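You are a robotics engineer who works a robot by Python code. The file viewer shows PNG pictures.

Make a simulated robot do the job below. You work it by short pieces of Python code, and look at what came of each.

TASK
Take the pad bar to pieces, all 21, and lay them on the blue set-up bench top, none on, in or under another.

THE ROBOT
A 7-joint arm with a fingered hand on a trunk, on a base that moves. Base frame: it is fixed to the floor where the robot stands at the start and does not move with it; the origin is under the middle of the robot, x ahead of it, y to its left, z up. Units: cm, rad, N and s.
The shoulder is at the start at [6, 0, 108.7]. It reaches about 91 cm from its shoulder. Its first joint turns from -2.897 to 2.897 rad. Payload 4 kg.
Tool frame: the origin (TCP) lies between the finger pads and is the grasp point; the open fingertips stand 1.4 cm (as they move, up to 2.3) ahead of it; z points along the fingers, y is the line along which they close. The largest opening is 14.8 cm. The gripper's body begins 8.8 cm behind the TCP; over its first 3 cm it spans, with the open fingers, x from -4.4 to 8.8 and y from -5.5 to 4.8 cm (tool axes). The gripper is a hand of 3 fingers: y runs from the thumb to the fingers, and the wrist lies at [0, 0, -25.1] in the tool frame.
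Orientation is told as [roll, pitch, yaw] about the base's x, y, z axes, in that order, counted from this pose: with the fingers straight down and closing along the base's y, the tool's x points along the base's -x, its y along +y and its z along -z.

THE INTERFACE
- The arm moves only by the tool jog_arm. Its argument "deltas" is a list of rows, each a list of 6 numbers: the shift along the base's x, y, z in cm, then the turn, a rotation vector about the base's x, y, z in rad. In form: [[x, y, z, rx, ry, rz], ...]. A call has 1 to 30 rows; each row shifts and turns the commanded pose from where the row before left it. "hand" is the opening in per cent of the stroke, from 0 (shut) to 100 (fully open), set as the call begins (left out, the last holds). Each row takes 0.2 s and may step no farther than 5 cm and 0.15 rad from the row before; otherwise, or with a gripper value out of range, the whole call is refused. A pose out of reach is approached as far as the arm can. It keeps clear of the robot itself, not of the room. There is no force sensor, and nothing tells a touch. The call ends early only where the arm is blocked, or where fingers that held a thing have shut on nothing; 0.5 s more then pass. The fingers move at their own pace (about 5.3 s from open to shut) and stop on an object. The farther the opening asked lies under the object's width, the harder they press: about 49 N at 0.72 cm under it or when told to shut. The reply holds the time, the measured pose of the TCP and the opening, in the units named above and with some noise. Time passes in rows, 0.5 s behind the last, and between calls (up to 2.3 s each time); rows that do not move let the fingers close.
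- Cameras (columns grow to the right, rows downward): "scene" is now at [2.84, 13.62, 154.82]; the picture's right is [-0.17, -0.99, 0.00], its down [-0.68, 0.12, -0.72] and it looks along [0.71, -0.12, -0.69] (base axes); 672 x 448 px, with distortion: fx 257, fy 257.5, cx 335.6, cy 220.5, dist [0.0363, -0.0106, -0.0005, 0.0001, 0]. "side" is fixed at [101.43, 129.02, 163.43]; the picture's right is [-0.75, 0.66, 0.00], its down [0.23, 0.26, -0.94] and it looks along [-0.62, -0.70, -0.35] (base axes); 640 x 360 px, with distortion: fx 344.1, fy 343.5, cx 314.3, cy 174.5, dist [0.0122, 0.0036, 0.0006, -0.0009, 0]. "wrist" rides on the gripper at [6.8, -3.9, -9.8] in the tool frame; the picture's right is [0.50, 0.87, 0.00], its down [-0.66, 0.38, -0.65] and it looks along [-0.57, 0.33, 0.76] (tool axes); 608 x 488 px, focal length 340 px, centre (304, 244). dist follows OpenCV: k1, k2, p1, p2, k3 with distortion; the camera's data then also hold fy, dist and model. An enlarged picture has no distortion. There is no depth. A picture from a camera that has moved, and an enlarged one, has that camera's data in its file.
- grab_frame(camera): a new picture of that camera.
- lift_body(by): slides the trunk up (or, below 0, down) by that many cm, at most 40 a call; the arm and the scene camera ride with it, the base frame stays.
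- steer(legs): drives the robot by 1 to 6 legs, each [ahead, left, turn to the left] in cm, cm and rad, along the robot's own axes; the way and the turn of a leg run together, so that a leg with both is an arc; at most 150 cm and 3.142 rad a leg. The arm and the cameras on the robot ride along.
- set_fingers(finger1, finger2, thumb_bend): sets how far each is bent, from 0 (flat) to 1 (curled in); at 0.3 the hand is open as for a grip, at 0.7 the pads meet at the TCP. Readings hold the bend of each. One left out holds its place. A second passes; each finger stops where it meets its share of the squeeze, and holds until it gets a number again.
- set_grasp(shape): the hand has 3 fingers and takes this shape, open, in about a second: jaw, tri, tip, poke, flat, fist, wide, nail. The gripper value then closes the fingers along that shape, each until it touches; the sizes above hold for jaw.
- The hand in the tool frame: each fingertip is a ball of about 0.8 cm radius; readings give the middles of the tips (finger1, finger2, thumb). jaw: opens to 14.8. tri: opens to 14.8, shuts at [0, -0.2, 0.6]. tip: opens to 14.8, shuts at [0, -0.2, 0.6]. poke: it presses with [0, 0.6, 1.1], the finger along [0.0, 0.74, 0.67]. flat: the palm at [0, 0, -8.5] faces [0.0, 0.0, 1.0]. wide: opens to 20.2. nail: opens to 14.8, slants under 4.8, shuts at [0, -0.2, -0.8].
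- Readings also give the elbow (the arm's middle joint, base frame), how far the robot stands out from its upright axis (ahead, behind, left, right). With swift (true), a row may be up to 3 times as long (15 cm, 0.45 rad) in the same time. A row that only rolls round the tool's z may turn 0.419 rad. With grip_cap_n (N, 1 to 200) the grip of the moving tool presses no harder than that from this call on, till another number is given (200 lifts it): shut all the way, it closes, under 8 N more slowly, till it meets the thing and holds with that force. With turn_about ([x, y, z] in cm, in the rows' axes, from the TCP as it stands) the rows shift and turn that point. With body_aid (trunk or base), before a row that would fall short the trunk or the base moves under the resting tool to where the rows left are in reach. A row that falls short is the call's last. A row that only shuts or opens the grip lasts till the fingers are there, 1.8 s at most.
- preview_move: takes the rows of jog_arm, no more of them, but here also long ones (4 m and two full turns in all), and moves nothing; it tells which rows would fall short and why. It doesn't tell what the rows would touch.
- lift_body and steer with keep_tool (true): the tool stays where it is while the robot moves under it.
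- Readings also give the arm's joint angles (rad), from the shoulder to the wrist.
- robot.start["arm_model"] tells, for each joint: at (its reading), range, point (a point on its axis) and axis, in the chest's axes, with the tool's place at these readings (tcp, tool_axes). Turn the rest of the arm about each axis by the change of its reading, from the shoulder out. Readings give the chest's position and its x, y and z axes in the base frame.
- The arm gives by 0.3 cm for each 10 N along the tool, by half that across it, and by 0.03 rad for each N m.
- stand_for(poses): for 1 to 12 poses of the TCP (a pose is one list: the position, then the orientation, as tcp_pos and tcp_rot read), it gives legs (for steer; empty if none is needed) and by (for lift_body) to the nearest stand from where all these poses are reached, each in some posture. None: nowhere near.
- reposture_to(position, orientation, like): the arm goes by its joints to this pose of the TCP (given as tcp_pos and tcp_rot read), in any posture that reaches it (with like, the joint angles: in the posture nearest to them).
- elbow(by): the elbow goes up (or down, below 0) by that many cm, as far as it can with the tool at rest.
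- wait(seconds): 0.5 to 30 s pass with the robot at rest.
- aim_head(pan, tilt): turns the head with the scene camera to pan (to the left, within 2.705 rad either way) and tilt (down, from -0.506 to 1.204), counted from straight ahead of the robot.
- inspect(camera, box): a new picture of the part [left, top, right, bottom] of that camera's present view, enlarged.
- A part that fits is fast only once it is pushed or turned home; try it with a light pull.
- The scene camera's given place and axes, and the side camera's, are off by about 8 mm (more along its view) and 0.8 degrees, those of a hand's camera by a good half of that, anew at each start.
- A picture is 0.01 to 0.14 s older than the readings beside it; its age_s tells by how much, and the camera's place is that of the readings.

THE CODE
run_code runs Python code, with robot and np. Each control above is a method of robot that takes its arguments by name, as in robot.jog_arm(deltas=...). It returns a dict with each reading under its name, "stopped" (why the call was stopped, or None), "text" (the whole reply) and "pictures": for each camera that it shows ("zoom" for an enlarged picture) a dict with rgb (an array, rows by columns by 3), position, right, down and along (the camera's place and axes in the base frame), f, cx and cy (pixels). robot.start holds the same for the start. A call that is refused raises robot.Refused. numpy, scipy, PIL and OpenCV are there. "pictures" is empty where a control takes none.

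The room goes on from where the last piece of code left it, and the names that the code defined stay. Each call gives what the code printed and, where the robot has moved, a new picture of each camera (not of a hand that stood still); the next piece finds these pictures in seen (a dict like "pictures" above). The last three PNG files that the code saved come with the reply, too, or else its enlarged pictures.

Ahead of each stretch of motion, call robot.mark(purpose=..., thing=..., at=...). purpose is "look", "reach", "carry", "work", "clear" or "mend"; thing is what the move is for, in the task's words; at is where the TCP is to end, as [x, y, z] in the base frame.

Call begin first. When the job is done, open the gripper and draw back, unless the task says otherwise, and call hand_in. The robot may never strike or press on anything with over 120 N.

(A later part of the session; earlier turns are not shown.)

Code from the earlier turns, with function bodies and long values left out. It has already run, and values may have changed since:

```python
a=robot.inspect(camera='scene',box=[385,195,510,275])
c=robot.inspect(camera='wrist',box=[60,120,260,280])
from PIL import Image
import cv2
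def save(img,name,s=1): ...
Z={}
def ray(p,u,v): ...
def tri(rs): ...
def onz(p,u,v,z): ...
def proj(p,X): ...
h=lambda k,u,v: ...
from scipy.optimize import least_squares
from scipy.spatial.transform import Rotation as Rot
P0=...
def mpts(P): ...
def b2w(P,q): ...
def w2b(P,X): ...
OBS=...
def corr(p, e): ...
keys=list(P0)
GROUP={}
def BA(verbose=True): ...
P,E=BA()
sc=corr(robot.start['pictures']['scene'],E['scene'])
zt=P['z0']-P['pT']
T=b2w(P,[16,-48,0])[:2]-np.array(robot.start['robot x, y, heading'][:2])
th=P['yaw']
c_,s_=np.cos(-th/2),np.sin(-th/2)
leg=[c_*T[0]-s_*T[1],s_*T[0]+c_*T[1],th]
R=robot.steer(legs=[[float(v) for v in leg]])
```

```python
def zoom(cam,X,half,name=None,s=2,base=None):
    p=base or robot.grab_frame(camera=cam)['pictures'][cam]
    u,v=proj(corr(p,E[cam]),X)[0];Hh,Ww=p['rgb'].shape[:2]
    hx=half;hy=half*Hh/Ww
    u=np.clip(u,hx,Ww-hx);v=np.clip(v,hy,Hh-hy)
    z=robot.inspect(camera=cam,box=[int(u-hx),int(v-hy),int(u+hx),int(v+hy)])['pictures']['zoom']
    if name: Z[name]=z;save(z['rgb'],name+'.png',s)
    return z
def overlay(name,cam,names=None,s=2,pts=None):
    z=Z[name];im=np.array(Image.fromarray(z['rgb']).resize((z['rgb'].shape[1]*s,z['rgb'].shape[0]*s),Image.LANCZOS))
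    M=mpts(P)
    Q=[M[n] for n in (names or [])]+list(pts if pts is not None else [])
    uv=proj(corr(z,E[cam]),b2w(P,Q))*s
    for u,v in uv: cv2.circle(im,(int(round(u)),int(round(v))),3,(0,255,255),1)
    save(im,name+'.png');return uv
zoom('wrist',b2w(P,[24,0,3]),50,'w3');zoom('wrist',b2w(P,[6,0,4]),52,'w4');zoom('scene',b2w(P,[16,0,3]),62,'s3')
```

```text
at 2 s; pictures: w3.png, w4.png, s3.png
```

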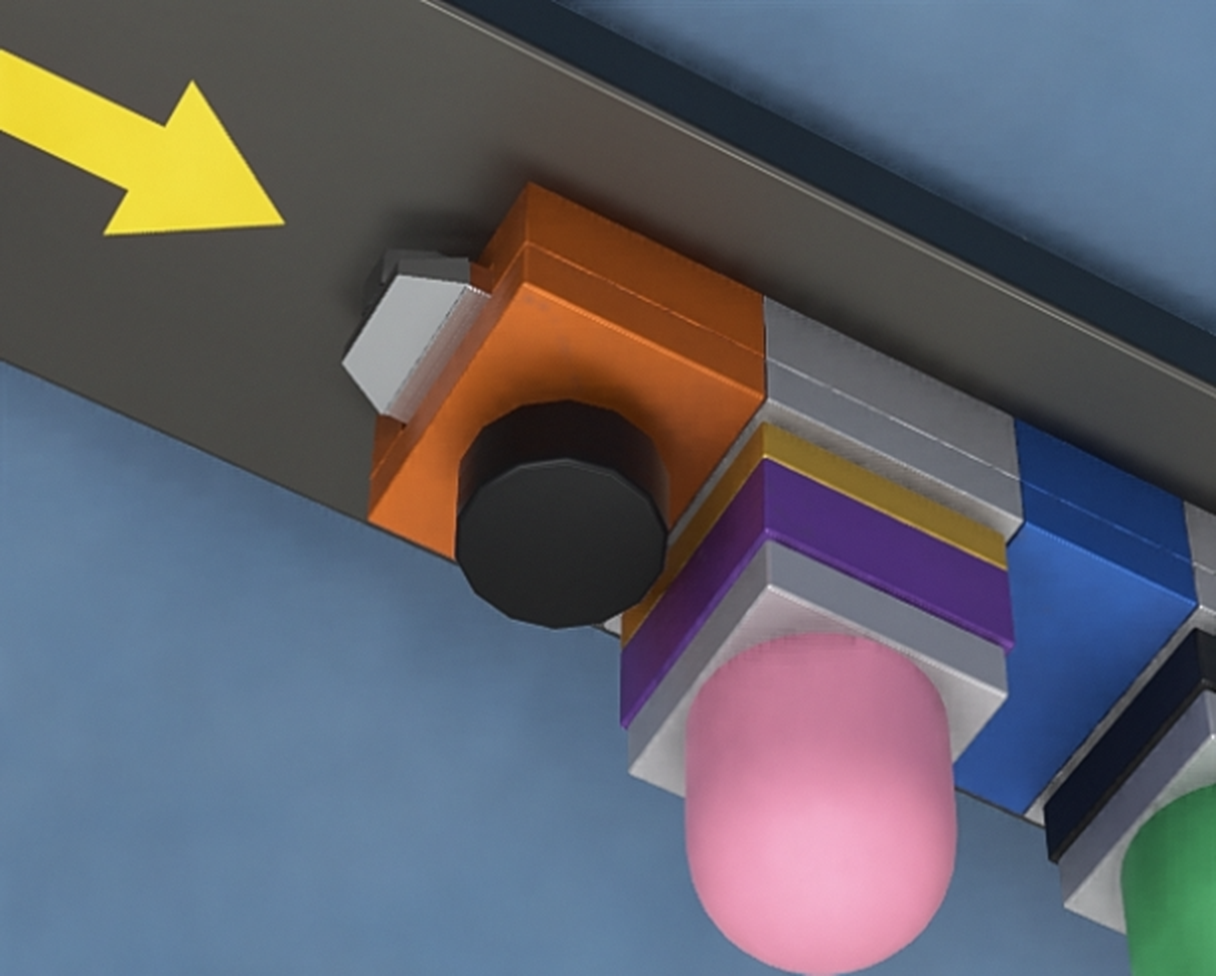

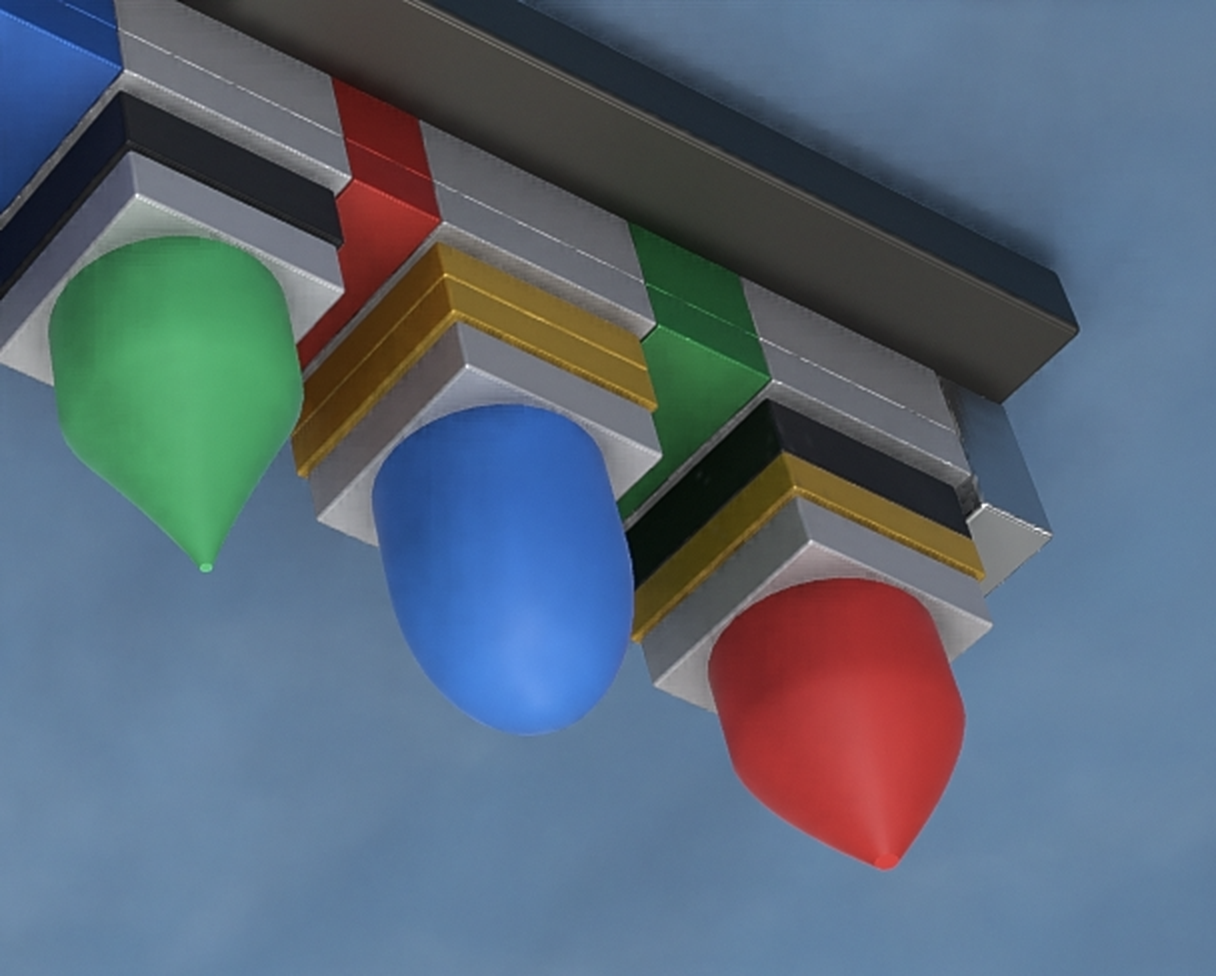

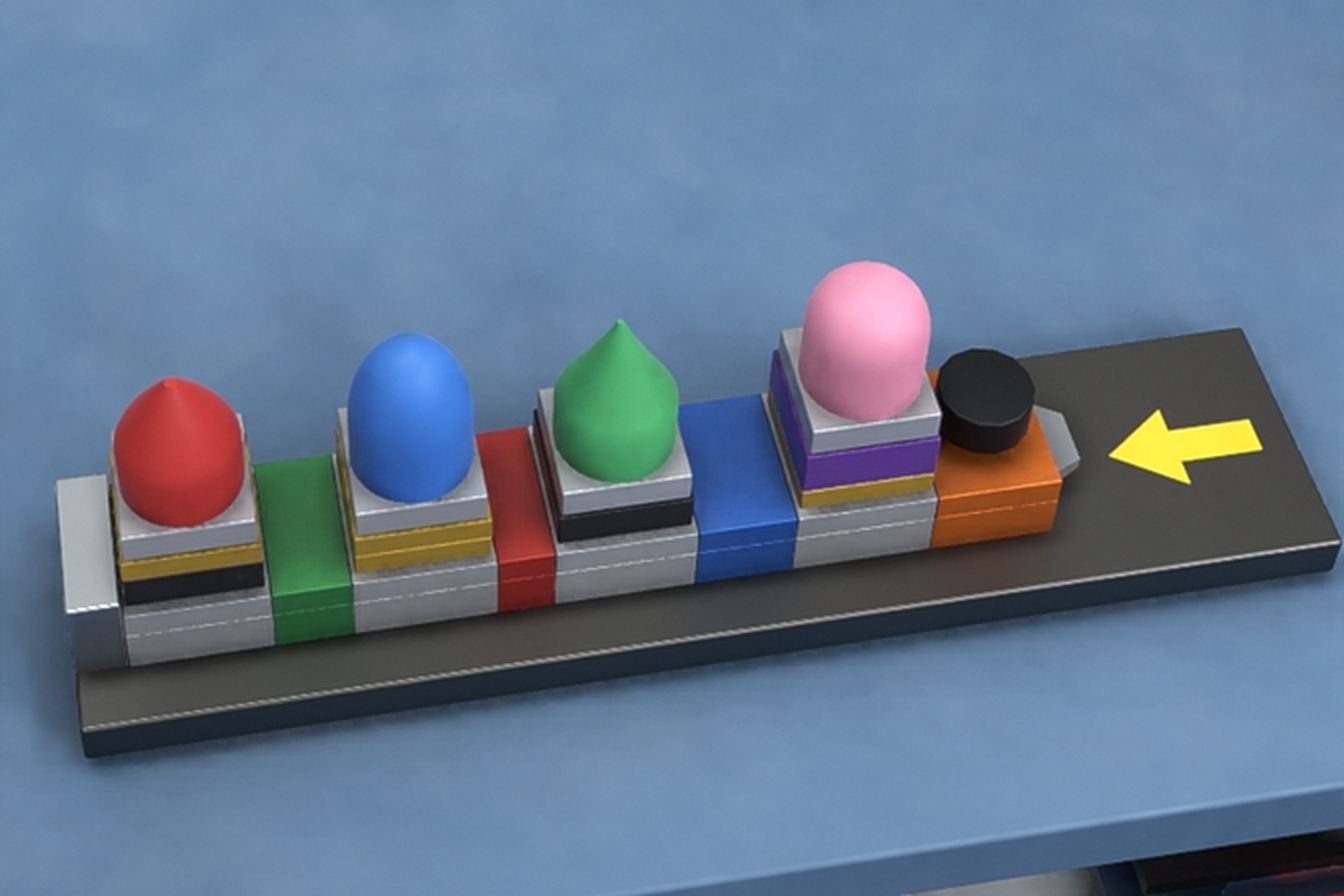

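```python
OBS['w3']=('wrist',2,dict(e8FB=(529,183),e8FT=(525,283),e8BT=(369,522),e7FB=(764,294),e7FT=(765,399),e6FB=(1015,417),e6FT=(1023,523),e5FB=(1184,500),e5FT=(1196,607),s40FR=(765,422),s41FR=(766,460),s42FR=(767,533),s42FL=(1014,649),s42BR=(620,726),p4FR=(770,587),p4FL=(1007,697),p4BR=(629,772),p3BR=(1063,907)))
OBS['w4']=('wrist',2,dict(e5FT=(123,70),e4FB=(332,76),e4FT=(352,179),e3FB=(420,120),e3FT=(441,221),e2FB=(628,222),e2FT=(657,325),e1FB=(740,276),e1FT=(771,379),p3FR=(137,195),p3FL=(344,290),p2FR=(467,366),p2FL=(662,456),p2BR=(317,519),p1FR=(811,541),p1FL=(992,625),p1BR=(653,685),gt=(206,568),rt=(886,862),stOF=(1053,535),stIF=(985,506),plFL=(1079,329),pbFL=(1057,272),s12FR=(795,488),s22FR=(454,310),s20FR=(440,243)))
OBS['s3']=('scene',2,dict(plFL=(81,731),pbFL=(86,757),plBR=(1241,328),plFR=(1340,541),e8FT=(1062,478),e8FB=(1052,531),e7FB=(932,548),e7FT=(938,497),e6FB=(794,568),e6FT=(797,517),e5FB=(695,583),e5FT=(697,533),e4FB=(555,603),e3FB=(499,611),e2FB=(355,633),e2FT=(350,584),e1FB=(275,645),e1FT=(271,595),rt=(168,380),gt=(619,321),stOB=(56,480),stOF=(65,610),p4FL=(812,432),p4FR=(941,412)))
for k in ['s0','s1','s2','w1','w2']: GROUP[k]='start'
for k in ['w3','w4','s3']: GROUP[k]='g1'
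P,E=BA()
wz=lambda k,cam,u,v:ray(corr(Z[k],E[cam]),u/2,v/2)
X,e=tri([wz('w3','wrist',561,543),wz('s3','scene',986,387),wz('s2','scene',905,426)]);print('knob top',w2b(P,X),e)
for uv in [(456,543),(667,543)]: print(w2b(P,onz(corr(Z['w3'],E['wrist']),uv[0]/2,uv[1]/2,X[2])))
for uv in [(398,274),(343,363),(469,284),(381,413)]: print('rail',w2b(P,onz(corr(Z['w3'],E['wrist']),uv[0]/2,uv[1]/2,P['z0']+1.45)))

LOG=[]
R0=np.diag([-1.,1,-1])
CMD=dict(p=np.array(R['tcp_pos'],float),R=Rot.from_euler('xyz',R['tcp_rot']))
def show(r):
    print('t',r['clock'],'stop',r['stopped'],'| bar',w2b(P,r['tcp_pos']),'cmd',w2b(P,CMD['p']),'rot',r['tcp_rot'],'w',r['gripper_width'],'bend',r['bend'],'tips',r['fingertips'])
def jog(rows,quiet=False,**k):
    global R
    rows=np.array(rows,float).reshape(-1,6)
    R=robot.jog_arm(deltas=rows.tolist(),**k)
    for r in rows:
        CMD['p']=CMD['p']+r[:3];CMD['R']=Rot.from_rotvec(r[3:])*CMD['R']
    LOG.append({a:b for a,b in R.items() if a!='pictures'})
    if not quiet: show(R)
    if R['stopped']: print(R['text']);raise RuntimeError('stopped')
    return R
def path(pts,yaw=None,step=4.0,rnd=3.0,end=1.0,start=1.5,rot=None,rspan=(0,1)):
    # rows along a rounded polyline of bar-frame points, easing in and out
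    W=[CMD['p']]+[b2w(P,q) for q in pts];D=[W[0]]
    for i in range(1,len(W)-1):
        a,b,c=W[i-1],W[i],W[i+1];la,lc=np.linalg.norm(a-b),np.linalg.norm(c-b)
        if la<1e-6 or lc<1e-6: continue
        p0=b+(a-b)/la*min(rnd,la/2);p2=b+(c-b)/lc*min(rnd,lc/2)
        D+=[(1-t)**2*p0+2*t*(1-t)*b+t*t*p2 for t in np.linspace(0,1,12)]
    D=np.array(D+[W[-1]]);L=np.r_[0,np.cumsum(np.linalg.norm(np.diff(D,axis=0),axis=1))]
    Rt=rot if rot is not None else (CMD['R'] if yaw is None else Rot.from_euler('z',P['yaw']+yaw))
    rv=(Rt*CMD['R'].inv()).as_rotvec()
    x=np.linspace(0,L[-1],400);acc=1.3
    v=np.minimum(step,np.minimum(np.sqrt(start**2+2*acc*x),np.sqrt(end**2+2*acc*(L[-1]-x))))
    tt=np.r_[0,np.cumsum(np.diff(x)/v[1:])];n=max(1,int(np.ceil(tt[-1])),int(np.ceil(np.linalg.norm(rv)/.14/(rspan[1]-rspan[0]))))
    u=np.linspace(0,1,n+1);xs=np.interp(u*tt[-1],tt,x)
    Q=np.stack([np.interp(xs,L,D[:,i]) for i in range(3)],1)
    fr=np.clip((u-rspan[0])/(rspan[1]-rspan[0]),0,1)
    return np.c_[np.diff(Q,axis=0),np.outer(np.diff(fr),rv)]
def mark(pu,th,q): robot.mark(purpose=pu,thing=th,at=[round(float(v),2) for v in b2w(P,q)])
M=mpts(P);print({k:np.round(M[k],2) for k in ['c1','c2','c3','c4','e7FB','e8FB']})
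s4=M['c4'][0]
rows=path([[s4,0,19],[s4,0,14.5]],yaw=0,step=4.8,rnd=5)
print(len(rows),robot.preview_move(deltas=rows.tolist())['text'])
mark('reach','pink pad',[s4,0,8.5])
jog(rows,hand=42);print(R['text'])
```

```text
{'x0': (59.31, 0.31), 'y0': (-17.612, 0.24), 'z0': (87.88, 0.33), 'yaw': (-0.131, 0.0), 'Lc': (4.034, 0.01), 'W': (4.332, 0.01), 'H': (2.4, 0.01), 'g': (2.226, 0.01), 'r': (1.617, 0.01), 'b': (2.825, 0.01), 'cl': (3.579, 0.02), 'S': (3.724, 0.01), 'ty': (0.803, 0.01), 'tk': (1.206, 0.01), 'tp': (1.611, 0.02), 'B': (3.538, 0.01), 'tb': (0.978, 0.01), 'stL': (1.457, 0.02), 'stH': (3.001, 0.02), 'pW': (7.882, 0.03), 'p0': (-1.448, 0.02), 'p1': (34.412, 0.06), 'pT': (1.42, 0.03), 'hr': (4.047, 0.03), 'hg': (4.823, 0.03)}
scene [-0.22  0.48 -0.76] [ 1.09 -0.25  0.2 ]
side [-0.18  0.35 -0.41] [ 0.09 -0.15  0.  ]
wrist [-0.1   0.01 -0.36] [-0.41  0.04 -0.07]
s1 rms 1.8 [('s20FR', array([-7., -2.]))]
s2 rms 1.7 []
s0 rms 0.7 []
d1 rms 1.5 []
w1 rms 1.9 [('e2BT', array([-9., -1.])), ('stIF', array([-6., -2.]))]
w2 rms 1.7 [('e7FB', array([-6., -2.]))]
w3 rms 1.3 []
w4 rms 1.4 []
s3 rms 1.1 []
knob top [24.62 -0.02  4.29] [0.03, 0.02, 0.05]
[25.8   0.63  4.29]
[23.45 -0.73  4.29]
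rail [27.61 -0.91  1.45]
rail [27.59  0.7   1.45]
rail [26.73 -1.23  1.45]
rail [26.78  1.17  1.45]
{'c1': array([2.02, 0.  , 5.39]), 'c2': array([8.28, 0.  , 4.98]), 'c3': array([13.93,  0.  ,  4.58]), 'c4': array([20.79,  0.  ,  5.79]), 'e7FB': array([22.81, -2.17,  0.  ]), 'e8FB': array([26.38, -2.17,  0.  ])}
10 every row is in reach
fingertips at the last pose, as now bent (base frame): [[50.2, -33.3, 101.7], [64.3, -35.1, 101.7], [55.6, -46.4, 101.7]]
t 4.9 stop None | bar [20.68  0.11 14.5 ] cmd [20.79 -0.   14.5 ] rot [0.0, -0.001, -0.133] w 6.11 bend [0.53, 0.53, 0.53] tips [[3.26, 1.86, 0.56], [-3.34, 1.94, 0.64], [0.03, -3.91, 0.61]]
clock: 4.9
tcp_pos: [56.72, -38.13, 102.38]
tcp_rot: [0.0, -0.001, -0.133]
gripper_width: 6.11
shape: jaw
bend: [0.53, 0.53, 0.53]
fingertips: [[3.26, 1.86, 0.56], [-3.34, 1.94, 0.64], [0.03, -3.91, 0.61]]
joint angles: [0.471, 0.286, 0.435, 1.824, -0.136, 1.061, -1.555]
elbow: [26.71, -34.32, 140.12]
joints allow a turn about the tool's z of: [4.712, -2.269]
trunk travel left (down, up): [-52.2, 6.8]
robot x, y, heading: [9.61, -27.29, -0.132]
stands out: [54.8, 34.2, 32.5, 29.9]
chest position: [9.71, -27.47, 108.68]
chest axes: [[0.9913, -0.1319, 0.0], [0.1319, 0.9913, 0.0], [0.0, 0.0, 1.0]]
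head pan, tilt: [-0.166, 0.768]
at 5 s; pictures: scene, wrist, side
```

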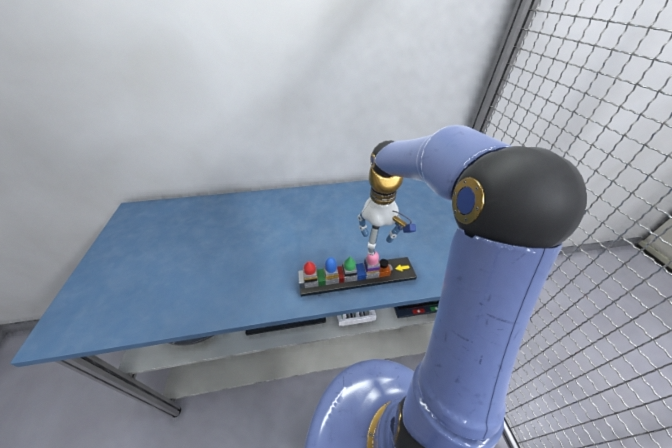

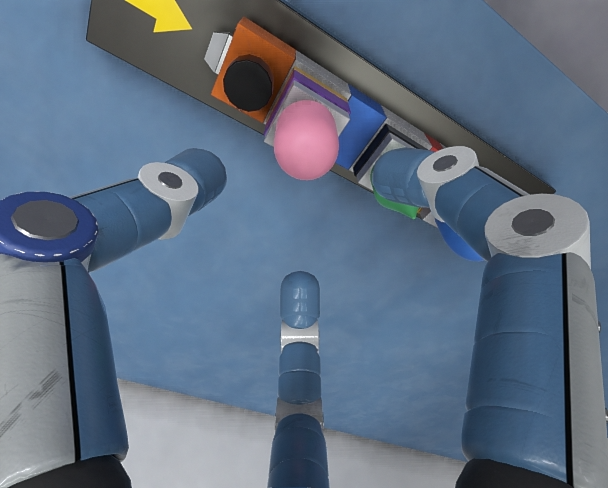

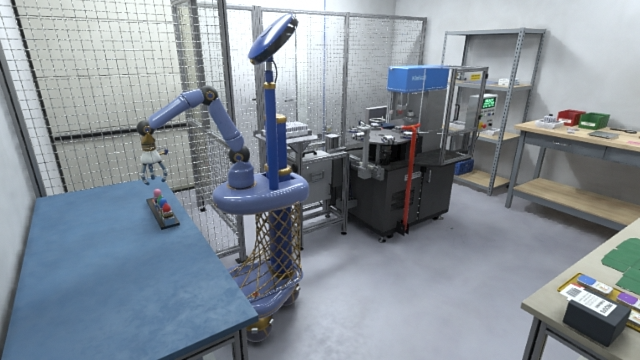

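```python
def tipsw(r=None):
    r=r or R
    Rm=Rot.from_euler('xyz',r['tcp_rot']).as_matrix()@R0
    return np.array(r['tcp_pos'])+np.array(r['fingertips'])@Rm.T
def tipover(name,cam,s=2,names=[],pts=[]):
    z=Z[name];im=np.array(Image.fromarray(z['rgb']).resize((z['rgb'].shape[1]*s,z['rgb'].shape[0]*s),Image.LANCZOS))
    p=corr(z,E[cam]);M=mpts(P)
    for X in tipsw():
        d=X-p['position'];L=np.linalg.norm(d);d/=L;a=np.cross(d,[0,0,1]);a/=np.linalg.norm(a);b=np.cross(d,a)
        C=[X+.8*(np.cos(t)*a+np.sin(t)*b) for t in np.linspace(0,6.283,24)]
        for u,v in proj(p,C+[X])*s: cv2.circle(im,(int(round(u)),int(round(v))),1,(255,255,0),-1)
    Q=[M[n] for n in names]+list(pts)
    if Q:
        for u,v in proj(p,b2w(P,Q))*s: cv2.circle(im,(int(round(u)),int(round(v))),3,(0,255,255),1)
    save(im,name+'.png')
zoom('scene',b2w(P,[21,0,14]),62,'s4');tipover('s4','scene')
zoom('side',b2w(P,[21,0,14]),54,'d2');tipover('d2','side')
Z['w5']=robot.inspect(camera='wrist',box=[70,0,490,337])['pictures']['zoom'];tipover('w5','wrist')
TIP={'g2':tipsw()}
for k,c in (('s4','scene'),('d2','side'),('w5','wrist')): print(proj(corr(Z[k],E[c]),tipsw())*2)
```

```text
[[630.38 559.72]
 [561.58 373.17]
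 [813.6  437.29]]
[[733.93 364.67]
 [559.18 401.07]
 [621.17 339.25]]
[[940.35 529.66]
 [679.33 833.91]
 [407.78 520.89]]
at 5 s; pictures: s4.png, d2.png, w5.png
```

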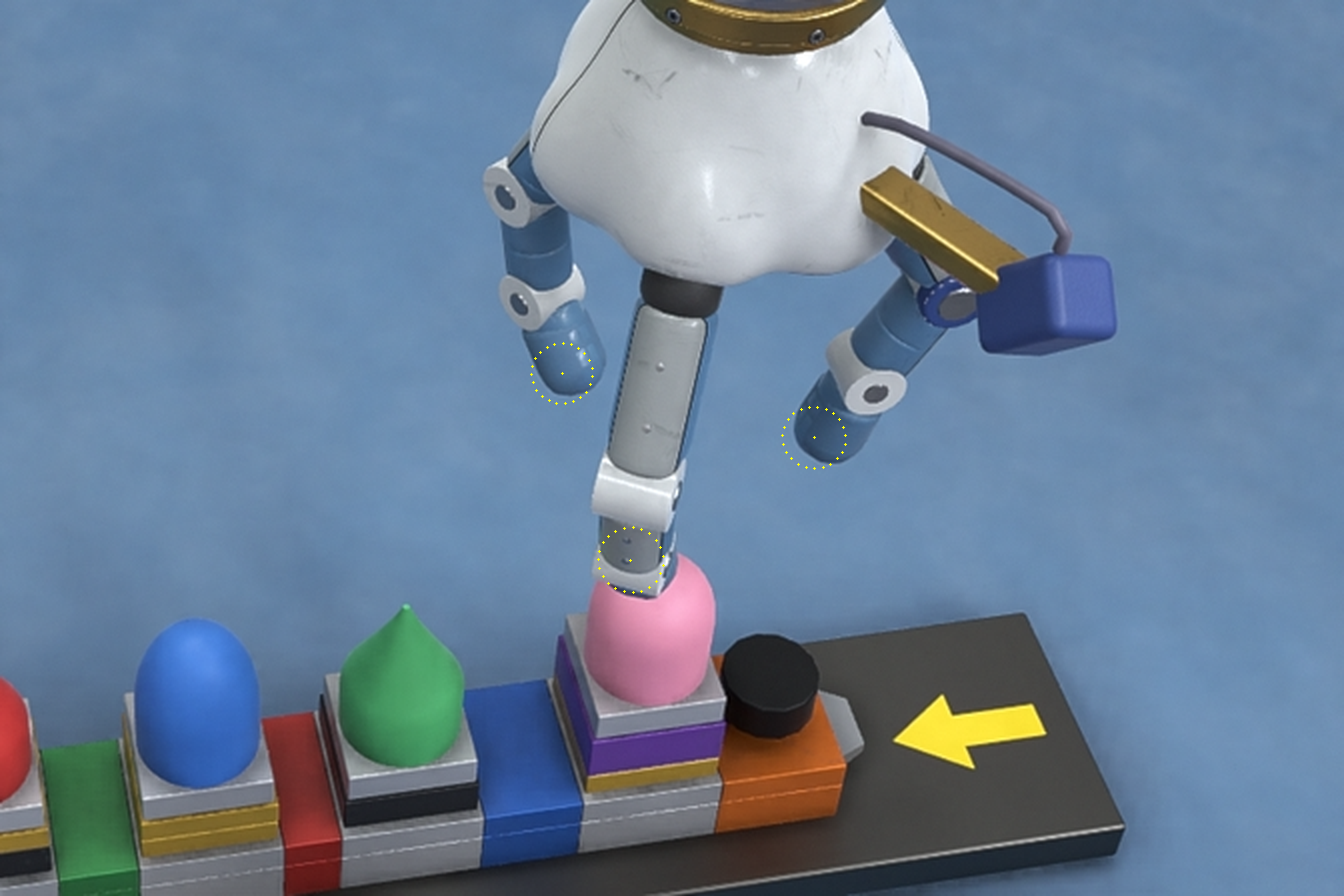

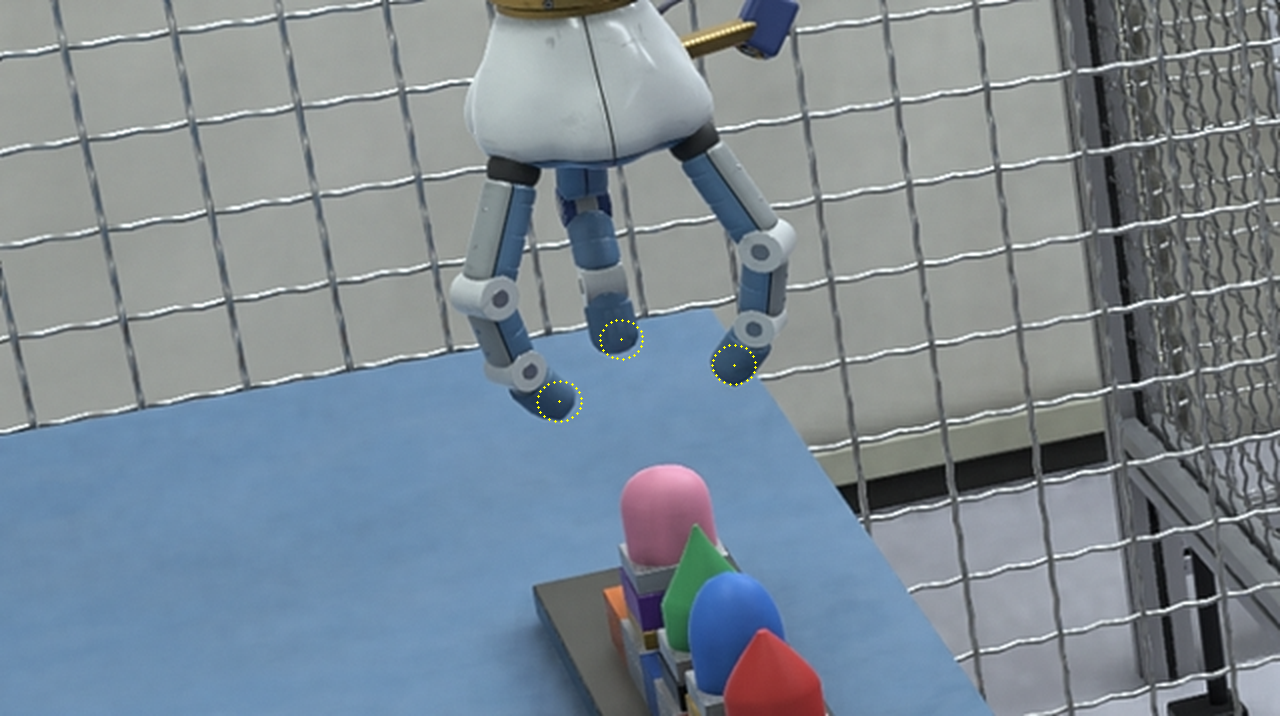

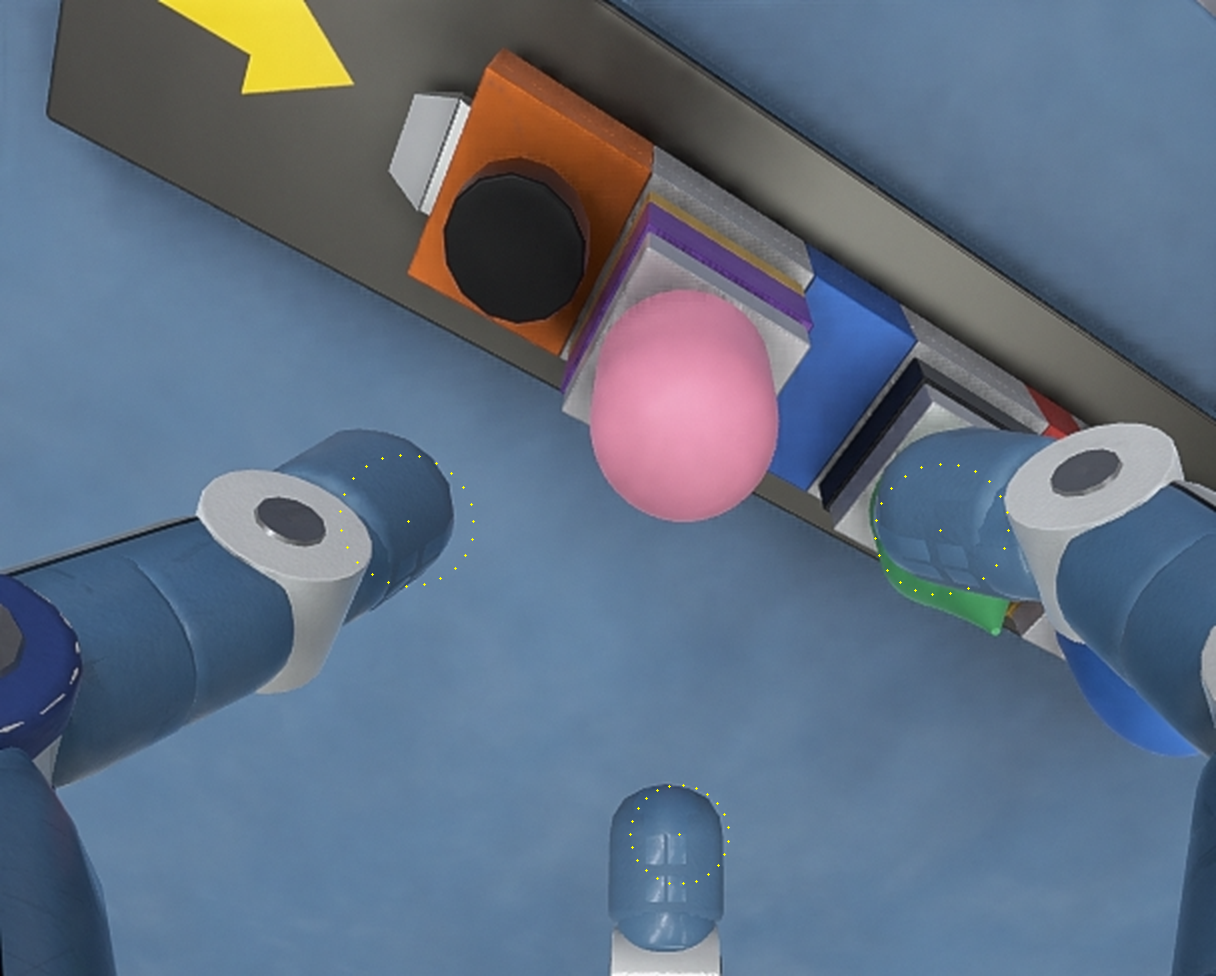

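```python
OBS['s4']=('scene',2,dict(plBR=(1024,613),plFR=(1125,826),pbFR=(1118,853),e8FT=(847,764),e8FB=(838,816),e7FB=(717,833),e7FT=(722,782),e6FB=(579,853),e6FT=(583,802),e5FB=(480,868),e5FT=(482,818),gt=(406,605),p4FL=(597,718),p4FR=(726,697),p4BL=(567,616),p3FL=(343,779),p3FR=(476,758)))
OBS['w5']=('wrist',2,dict(plBR=(48,115),e8FB=(501,50),e8FT=(486,68),e8BT=(408,273),e7FB=(653,146),e7FT=(652,174),e7BT=(559,355),e6FB=(806,243),e6FT=(814,278),e5FB=(908,308),e5FT=(917,343),e5BT=(806,490),p4FR=(648,247),p4FL=(810,347),p4BR=(562,410),gt=(997,631),p3FR=(933,401),s42FL=(814,327)))
for k in ['s4','w5']: GROUP[k]='g2'
TOBS=[('w5','wrist',TIP['g2'],[(950,515),(666,838),(388,505)]),('s4','scene',TIP['g2'],[(640,560),(570,364),(828,432)]),('d2','side',TIP['g2'],[(733,363),(553,401),(615,336)])]
def BA(verbose=True):
    cams=['scene','side','wrist'];groups=sorted(set(GROUP.values()))
    def unpack(x):
        P=dict(zip(keys,x[:len(keys)]));E={c:x[len(keys)+6*i:len(keys)+6*i+6] for i,c in enumerate(cams+groups)};return P,E
    def res(x,det=False):
        P,E=unpack(x);M=mpts(P);r=[];D={};DT={}
        def cam_(k,cam):
            p=corr(Z[k],E[cam]);return corr(p,E[GROUP[k]]) if k in GROUP else p
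        for k,(cam,sc,ob) in OBS.items():
            X=b2w(P,[M[n] for n in ob]);d=proj(cam_(k,cam),X)*sc-np.array(list(ob.values()))
            D[k]=d;r+=list((d/2.0).ravel())
        for k,cam,X,uv in TOBS:
            p=cam_(k,cam);d=(proj(p,X)-np.array(uv)/2)/p['f']*((X-p['position'])@p['along'])[:,None]
            DT[k]=d;r+=list((d/.1).ravel())
        for c in cams:
            s=.55 if c=='wrist' else 1
            r+=list(E[c][:3]/(np.array([.45,.45,.7])*s))+list(E[c][3:]/(.008*s))
        for g in groups:
            s=3 if g=='start' else 1
            r+=list(E[g][:3]/(.04*s))+list(E[g][3:]/(.001*s))
        return (D,DT) if det else np.array(r)
    x0=np.r_[[P0[k] for k in keys],np.zeros(6*len(cams+groups))]
    s=least_squares(res,x0,loss='soft_l1',f_scale=2)
    P,E=unpack(s.x);sd=np.sqrt(np.diag(np.linalg.pinv(s.jac.T@s.jac)))
    print({k:(round(float(P[k]),3),round(float(sd[i]),2)) for i,k in enumerate(keys)})
    for c in cams: print(c,E[c][:3],E[c][3:]*57.3)
    D,DT=res(s.x,True)
    print({k:float(np.sqrt((d**2).mean()).round(1)) for k,d in D.items()});print({k:d.round(2).tolist() for k,d in DT.items()})
    return P,E
P,E=BA();M=mpts(P);show(R)
```

```text
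{'x0': (59.187, 0.05), 'y0': (-17.368, 0.05), 'z0': (87.826, 0.06), 'yaw': (-0.129, 0.0), 'Lc': (4.031, 0.01), 'W': (4.327, 0.01), 'H': (2.401, 0.01), 'g': (2.226, 0.01), 'r': (1.616, 0.01), 'b': (2.826, 0.01), 'cl': (3.582, 0.01), 'S': (3.722, 0.01), 'ty': (0.804, 0.01), 'tk': (1.208, 0.01), 'tp': (1.613, 0.01), 'B': (3.537, 0.01), 'tb': (0.975, 0.01), 'stL': (1.458, 0.02), 'stH': (3.001, 0.02), 'pW': (7.873, 0.03), 'p0': (-1.453, 0.02), 'p1': (34.412, 0.03), 'pT': (1.415, 0.03), 'hr': (4.047, 0.02), 'hg': (4.827, 0.02)}
scene [-0.31  0.64 -0.71] [ 1.08 -0.34  0.13]
side [ 0.05  0.52 -0.46] [ 0.15 -0.15 -0.06]
wrist [-0.01  0.12 -0.15] [-0.3   0.22 -0.13]
{'s1': 1.8, 's2': 1.7, 's0': 0.7, 'd1': 1.5, 'w1': 2.0, 'w2': 1.8, 'w3': 1.4, 'w4': 1.5, 's3': 1.1, 's4': 1.7, 'w5': 1.9}
{'w5': [[-0.14, 0.0], [0.08, -0.13], [0.03, 0.0]], 's4': [[-0.01, -0.17], [0.01, 0.06], [-0.12, -0.03]], 'd2': [[-0.15, -0.02], [0.06, -0.09], [0.07, 0.04]]}
t 4.9 stop None | bar [20.91  0.23 14.55] cmd [21.01  0.12 14.55] rot [0.0, -0.001, -0.133] w 6.11 bend [0.53, 0.53, 0.53] tips [[3.26, 1.86, 0.56], [-3.34, 1.94, 0.64], [0.03, -3.91, 0.61]]
at 5 s; pictures: none, as the robot has not moved
```

```python
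SC=[M[f'c{k}'][0] for k in (1,2,3,4)]
def views(q,hs=40,hd=40,box=(130,40,470,313)):
    zoom('scene',b2w(P,q),hs,'vs',s=1.5);zoom('side',b2w(P,q),hd,'vd',s=1.5)
    Z['vw']=robot.inspect(camera='wrist',box=list(box))['pictures']['zoom'];save(Z['vw']['rgb'],'vw.png',2)
q=[SC[3],0,7.6]
mark('reach','pink pad',q)
jog(path([[SC[3]+.03,-.03,12],[SC[3]+.03,-.03,7.6]]))
jog([[0]*6],hand=0,grip_cap_n=20)
mark('work','pink pad',[SC[3],0,10.1])
jog([[0,0,d,0,0,0] for d in (.3,.4,.5,.6,.7)])
views([SC[3],0,7])
```

```text
t 6.1 stop None | bar [20.75  0.16  7.61] cmd [20.81 -0.03  7.6 ] rot [0.0, -0.001, -0.133] w 6.12 bend [0.53, 0.53, 0.53] tips [[3.26, 1.86, 0.56], [-3.38, 1.88, 0.56], [0.03, -3.91, 0.61]]
t 7.9 stop None | bar [20.77  0.15  7.61] cmd [20.81 -0.03  7.6 ] rot [0.0, -0.001, -0.133] w 2.94 bend [0.62, 0.64, 0.62] tips [[1.92, 1.16, 0.63], [-1.65, 0.98, 0.45], [-0.02, -2.24, 0.42]]
t 9.2 stop None | bar [20.92  0.13 10.01] cmd [20.81 -0.03 10.1 ] rot [0.0, -0.002, -0.133] w 2.98 bend [0.63, 0.64, 0.62] tips [[1.89, 1.11, 0.53], [-1.65, 0.98, 0.45], [-0.02, -2.24, 0.42]]
at 9 s; pictures: scene, wrist, side, vs.png, vd.png, vw.png
```

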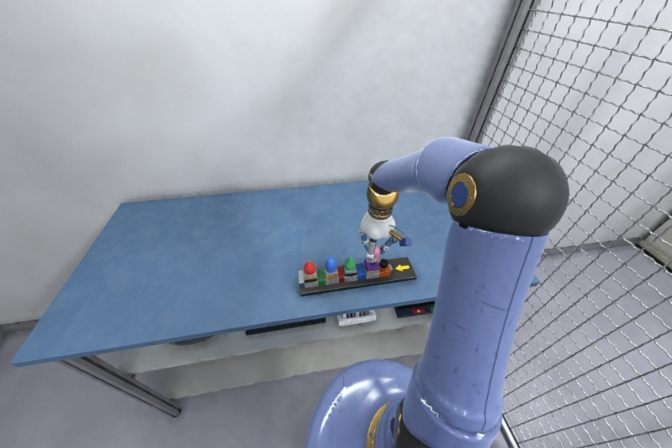

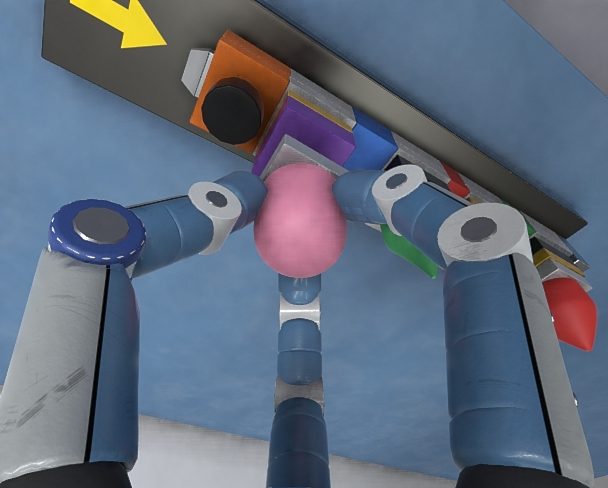

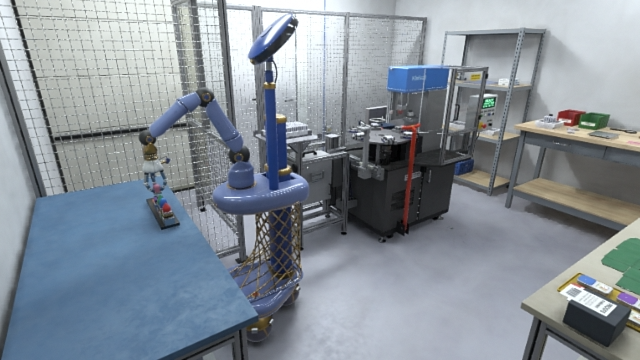

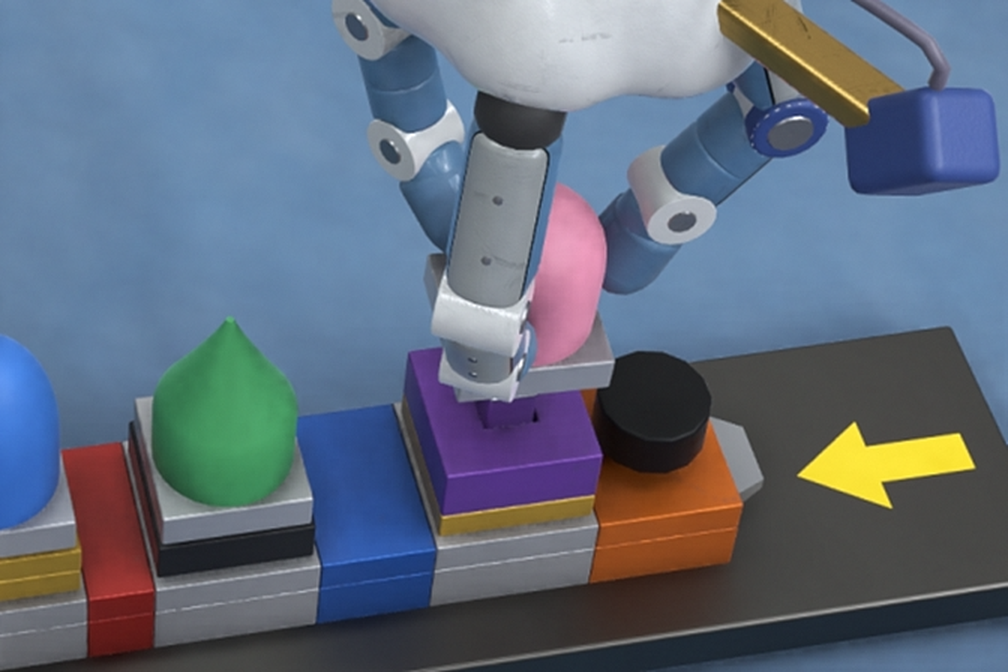

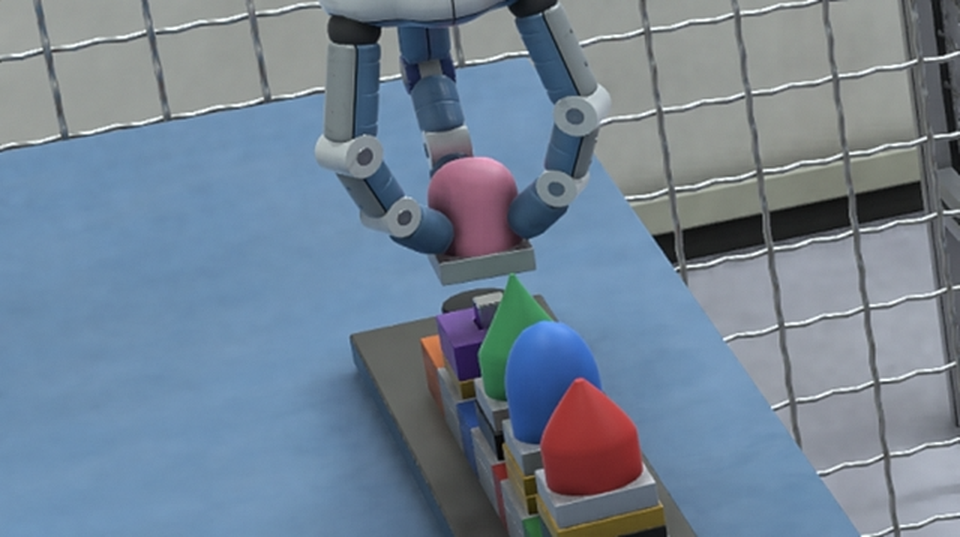

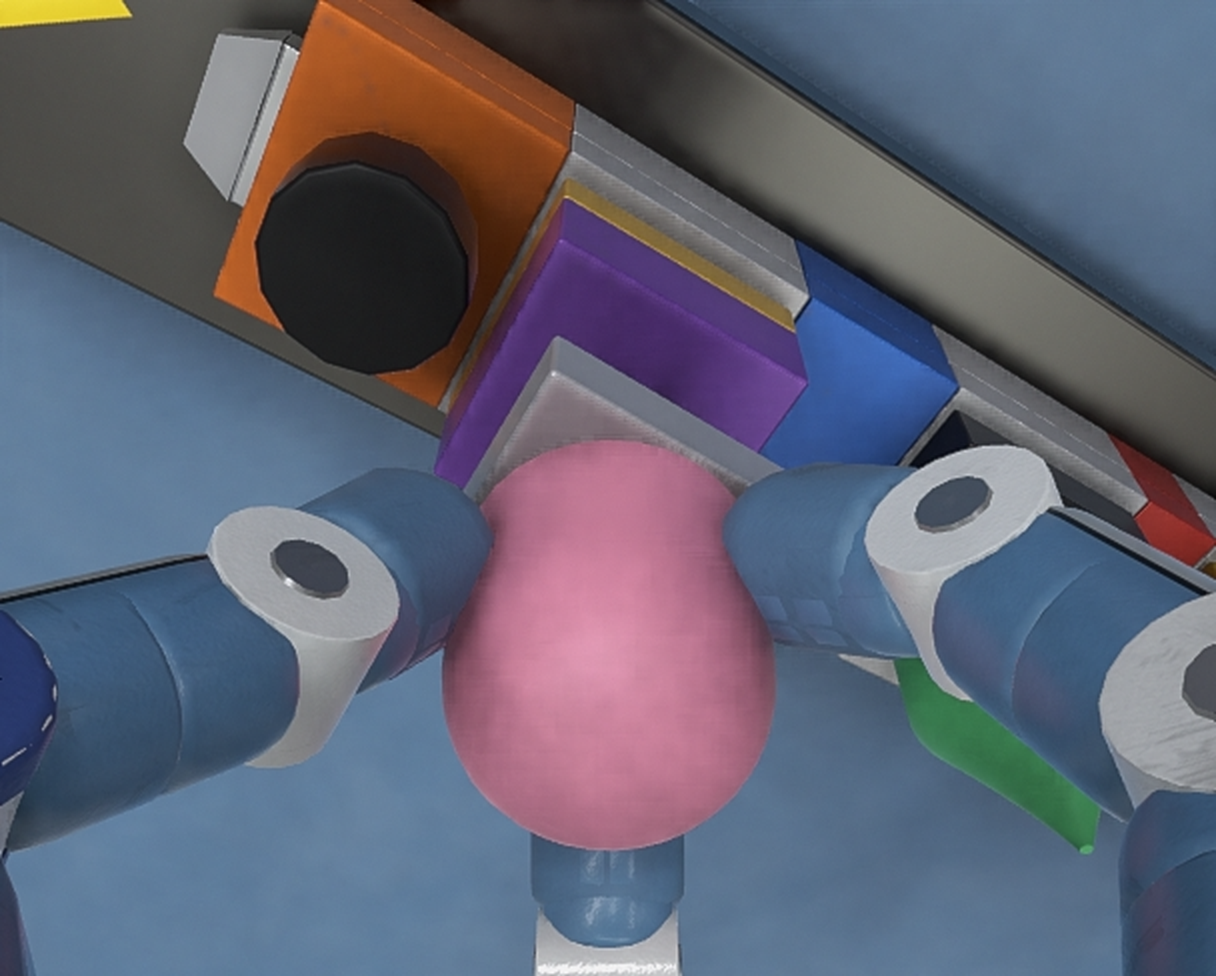

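```python
ZT=-P['pT']
for q in [(23,17.5,1.4),(-1,17.5,1.4),(38,17.5,1),(51,10,1),(56,2.5,1),(-8,0,0)]:
    print(q,robot.preview_move(deltas=[list(b2w(P,q)-CMD['p'])+[0,0,0]])['text'][:150].split('\n')[0])
q=[23,17.5,ZT+2.79+.03]
mark('carry','pink pad',q)
jog(path([[q[0],q[1],10.1],q],rnd=6,end=.5))
views([23,17.5,1])
```

```text
(23, 17.5, 1.4) every row is in reach
(-1, 17.5, 1.4) every row is in reach
(38, 17.5, 1) every row is in reach
(51, 10, 1) every row is in reach
(56, 2.5, 1) every row is in reach
(-8, 0, 0) every row is in reach
t 11.3 stop None | bar [23.06 17.64  1.36] cmd [23.   17.5   1.41] rot [0.0, -0.001, -0.133] w 2.96 bend [0.62, 0.64, 0.62] tips [[2.0, 1.17, 0.67], [-1.65, 0.98, 0.45], [-0.02, -2.24, 0.42]]
at 11 s; pictures: scene, wrist, side, vs.png, vd.png, vw.png
```

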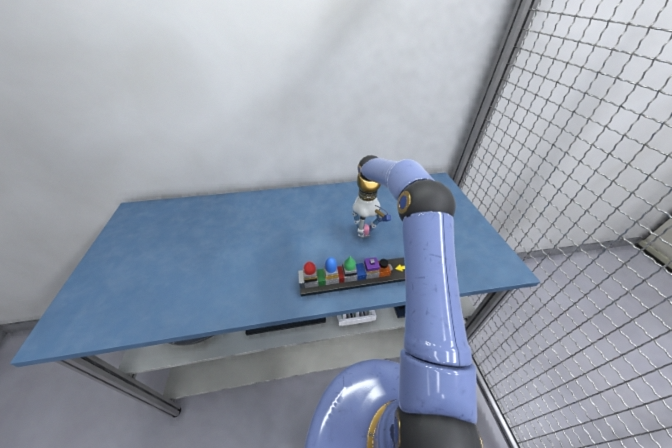

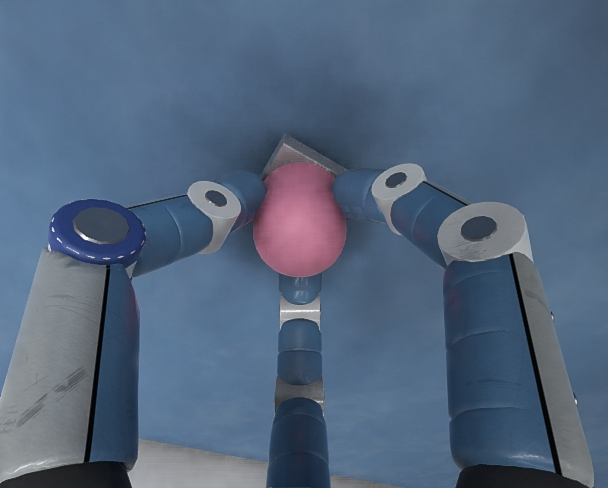

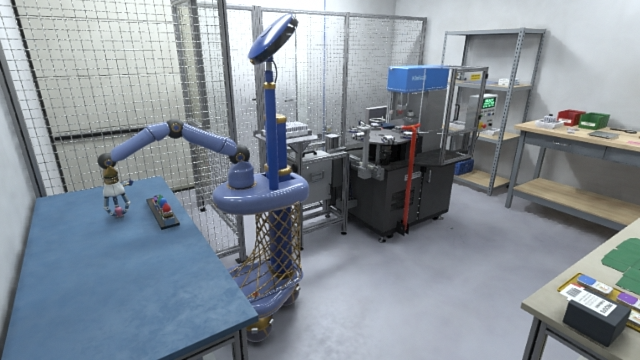

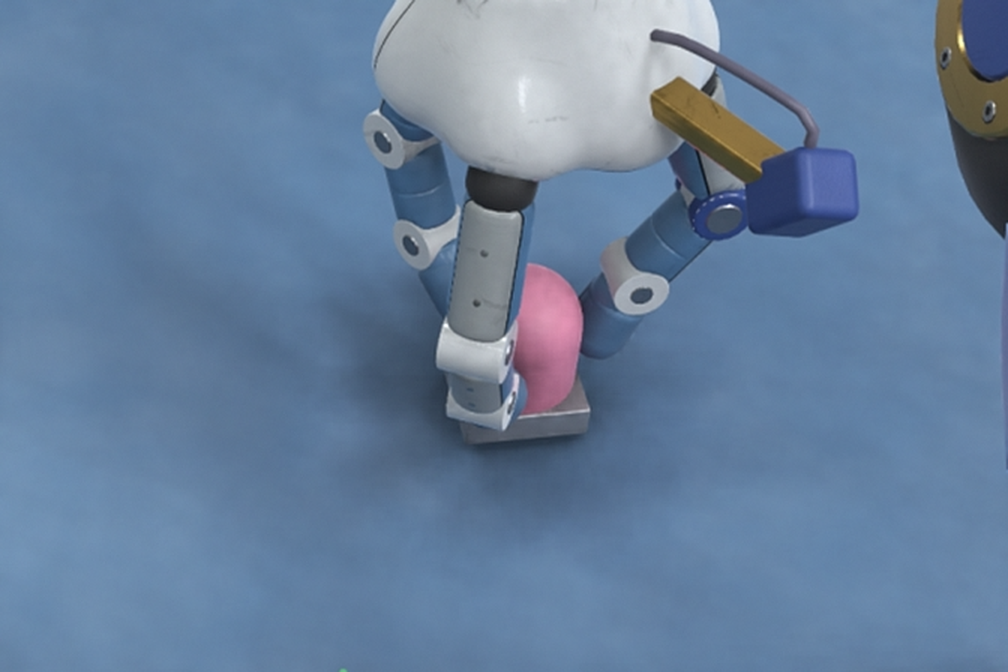

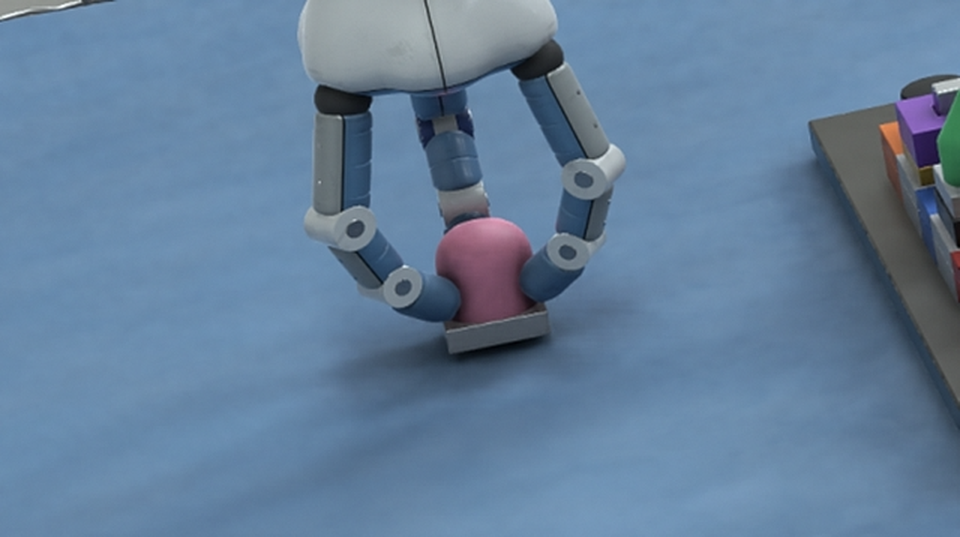

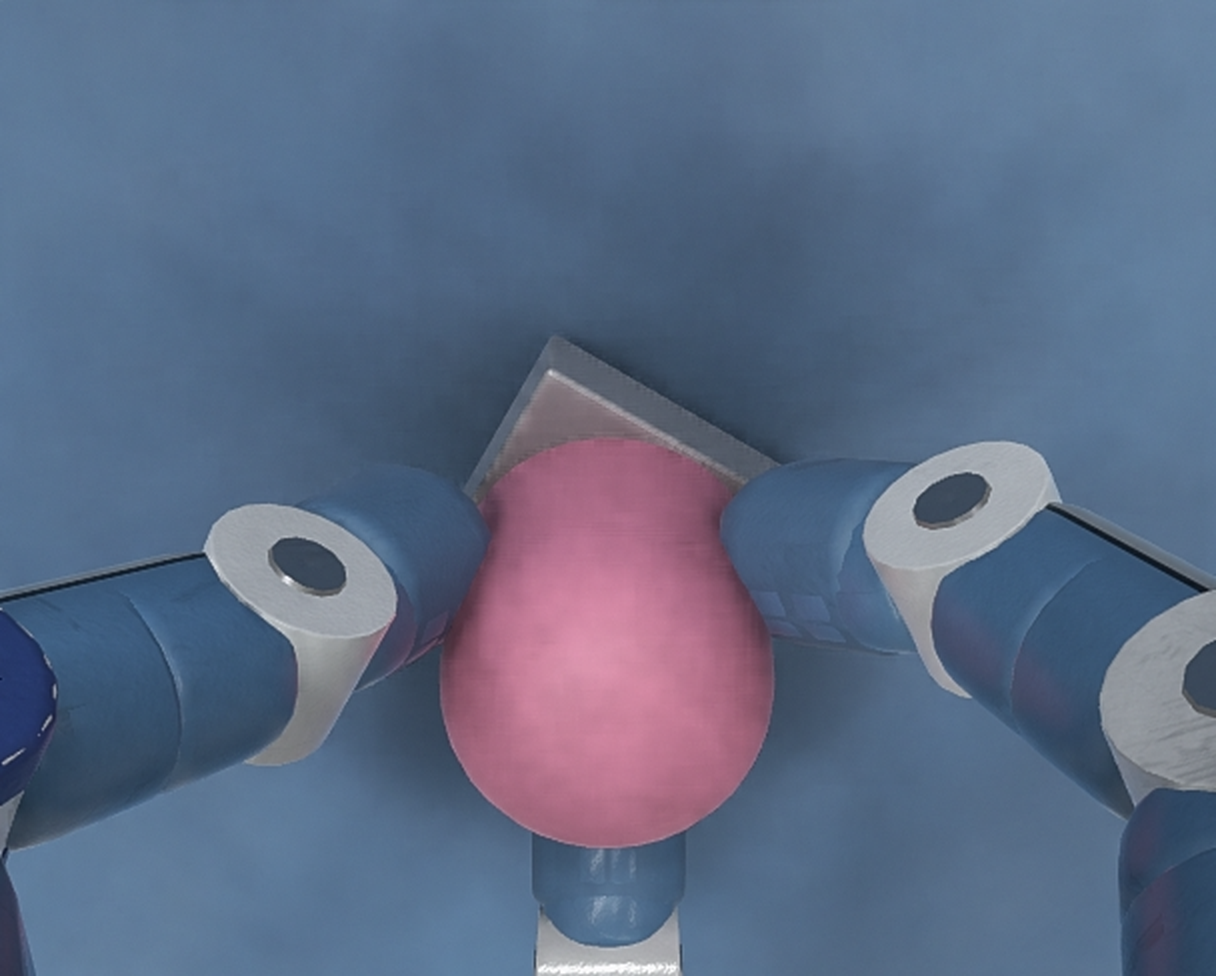

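```python
mark('clear','pink pad',[23,17.5,8])
jog([[0]*6],hand=40)
zoom('scene',b2w(P,[22,0,3]),30,'vs',s=2);zoom('side',b2w(P,[23,17.5,1]),40,'vd',s=1.5)
Z['vw']=robot.inspect(camera='wrist',box=[130,40,470,313])['pictures']['zoom'];save(Z['vw']['rgb'],'vw.png',2)
```

```text
t 12.6 stop None | bar [23.05 17.62  1.4 ] cmd [23.   17.5   1.41] rot [0.0, -0.001, -0.133] w 5.86 bend [0.54, 0.54, 0.54] tips [[3.19, 1.8, 0.71], [-3.29, 1.96, 0.6], [-0.02, -3.76, 0.57]]
at 13 s; pictures: scene, wrist, side, vs.png, vd.png, vw.png
```

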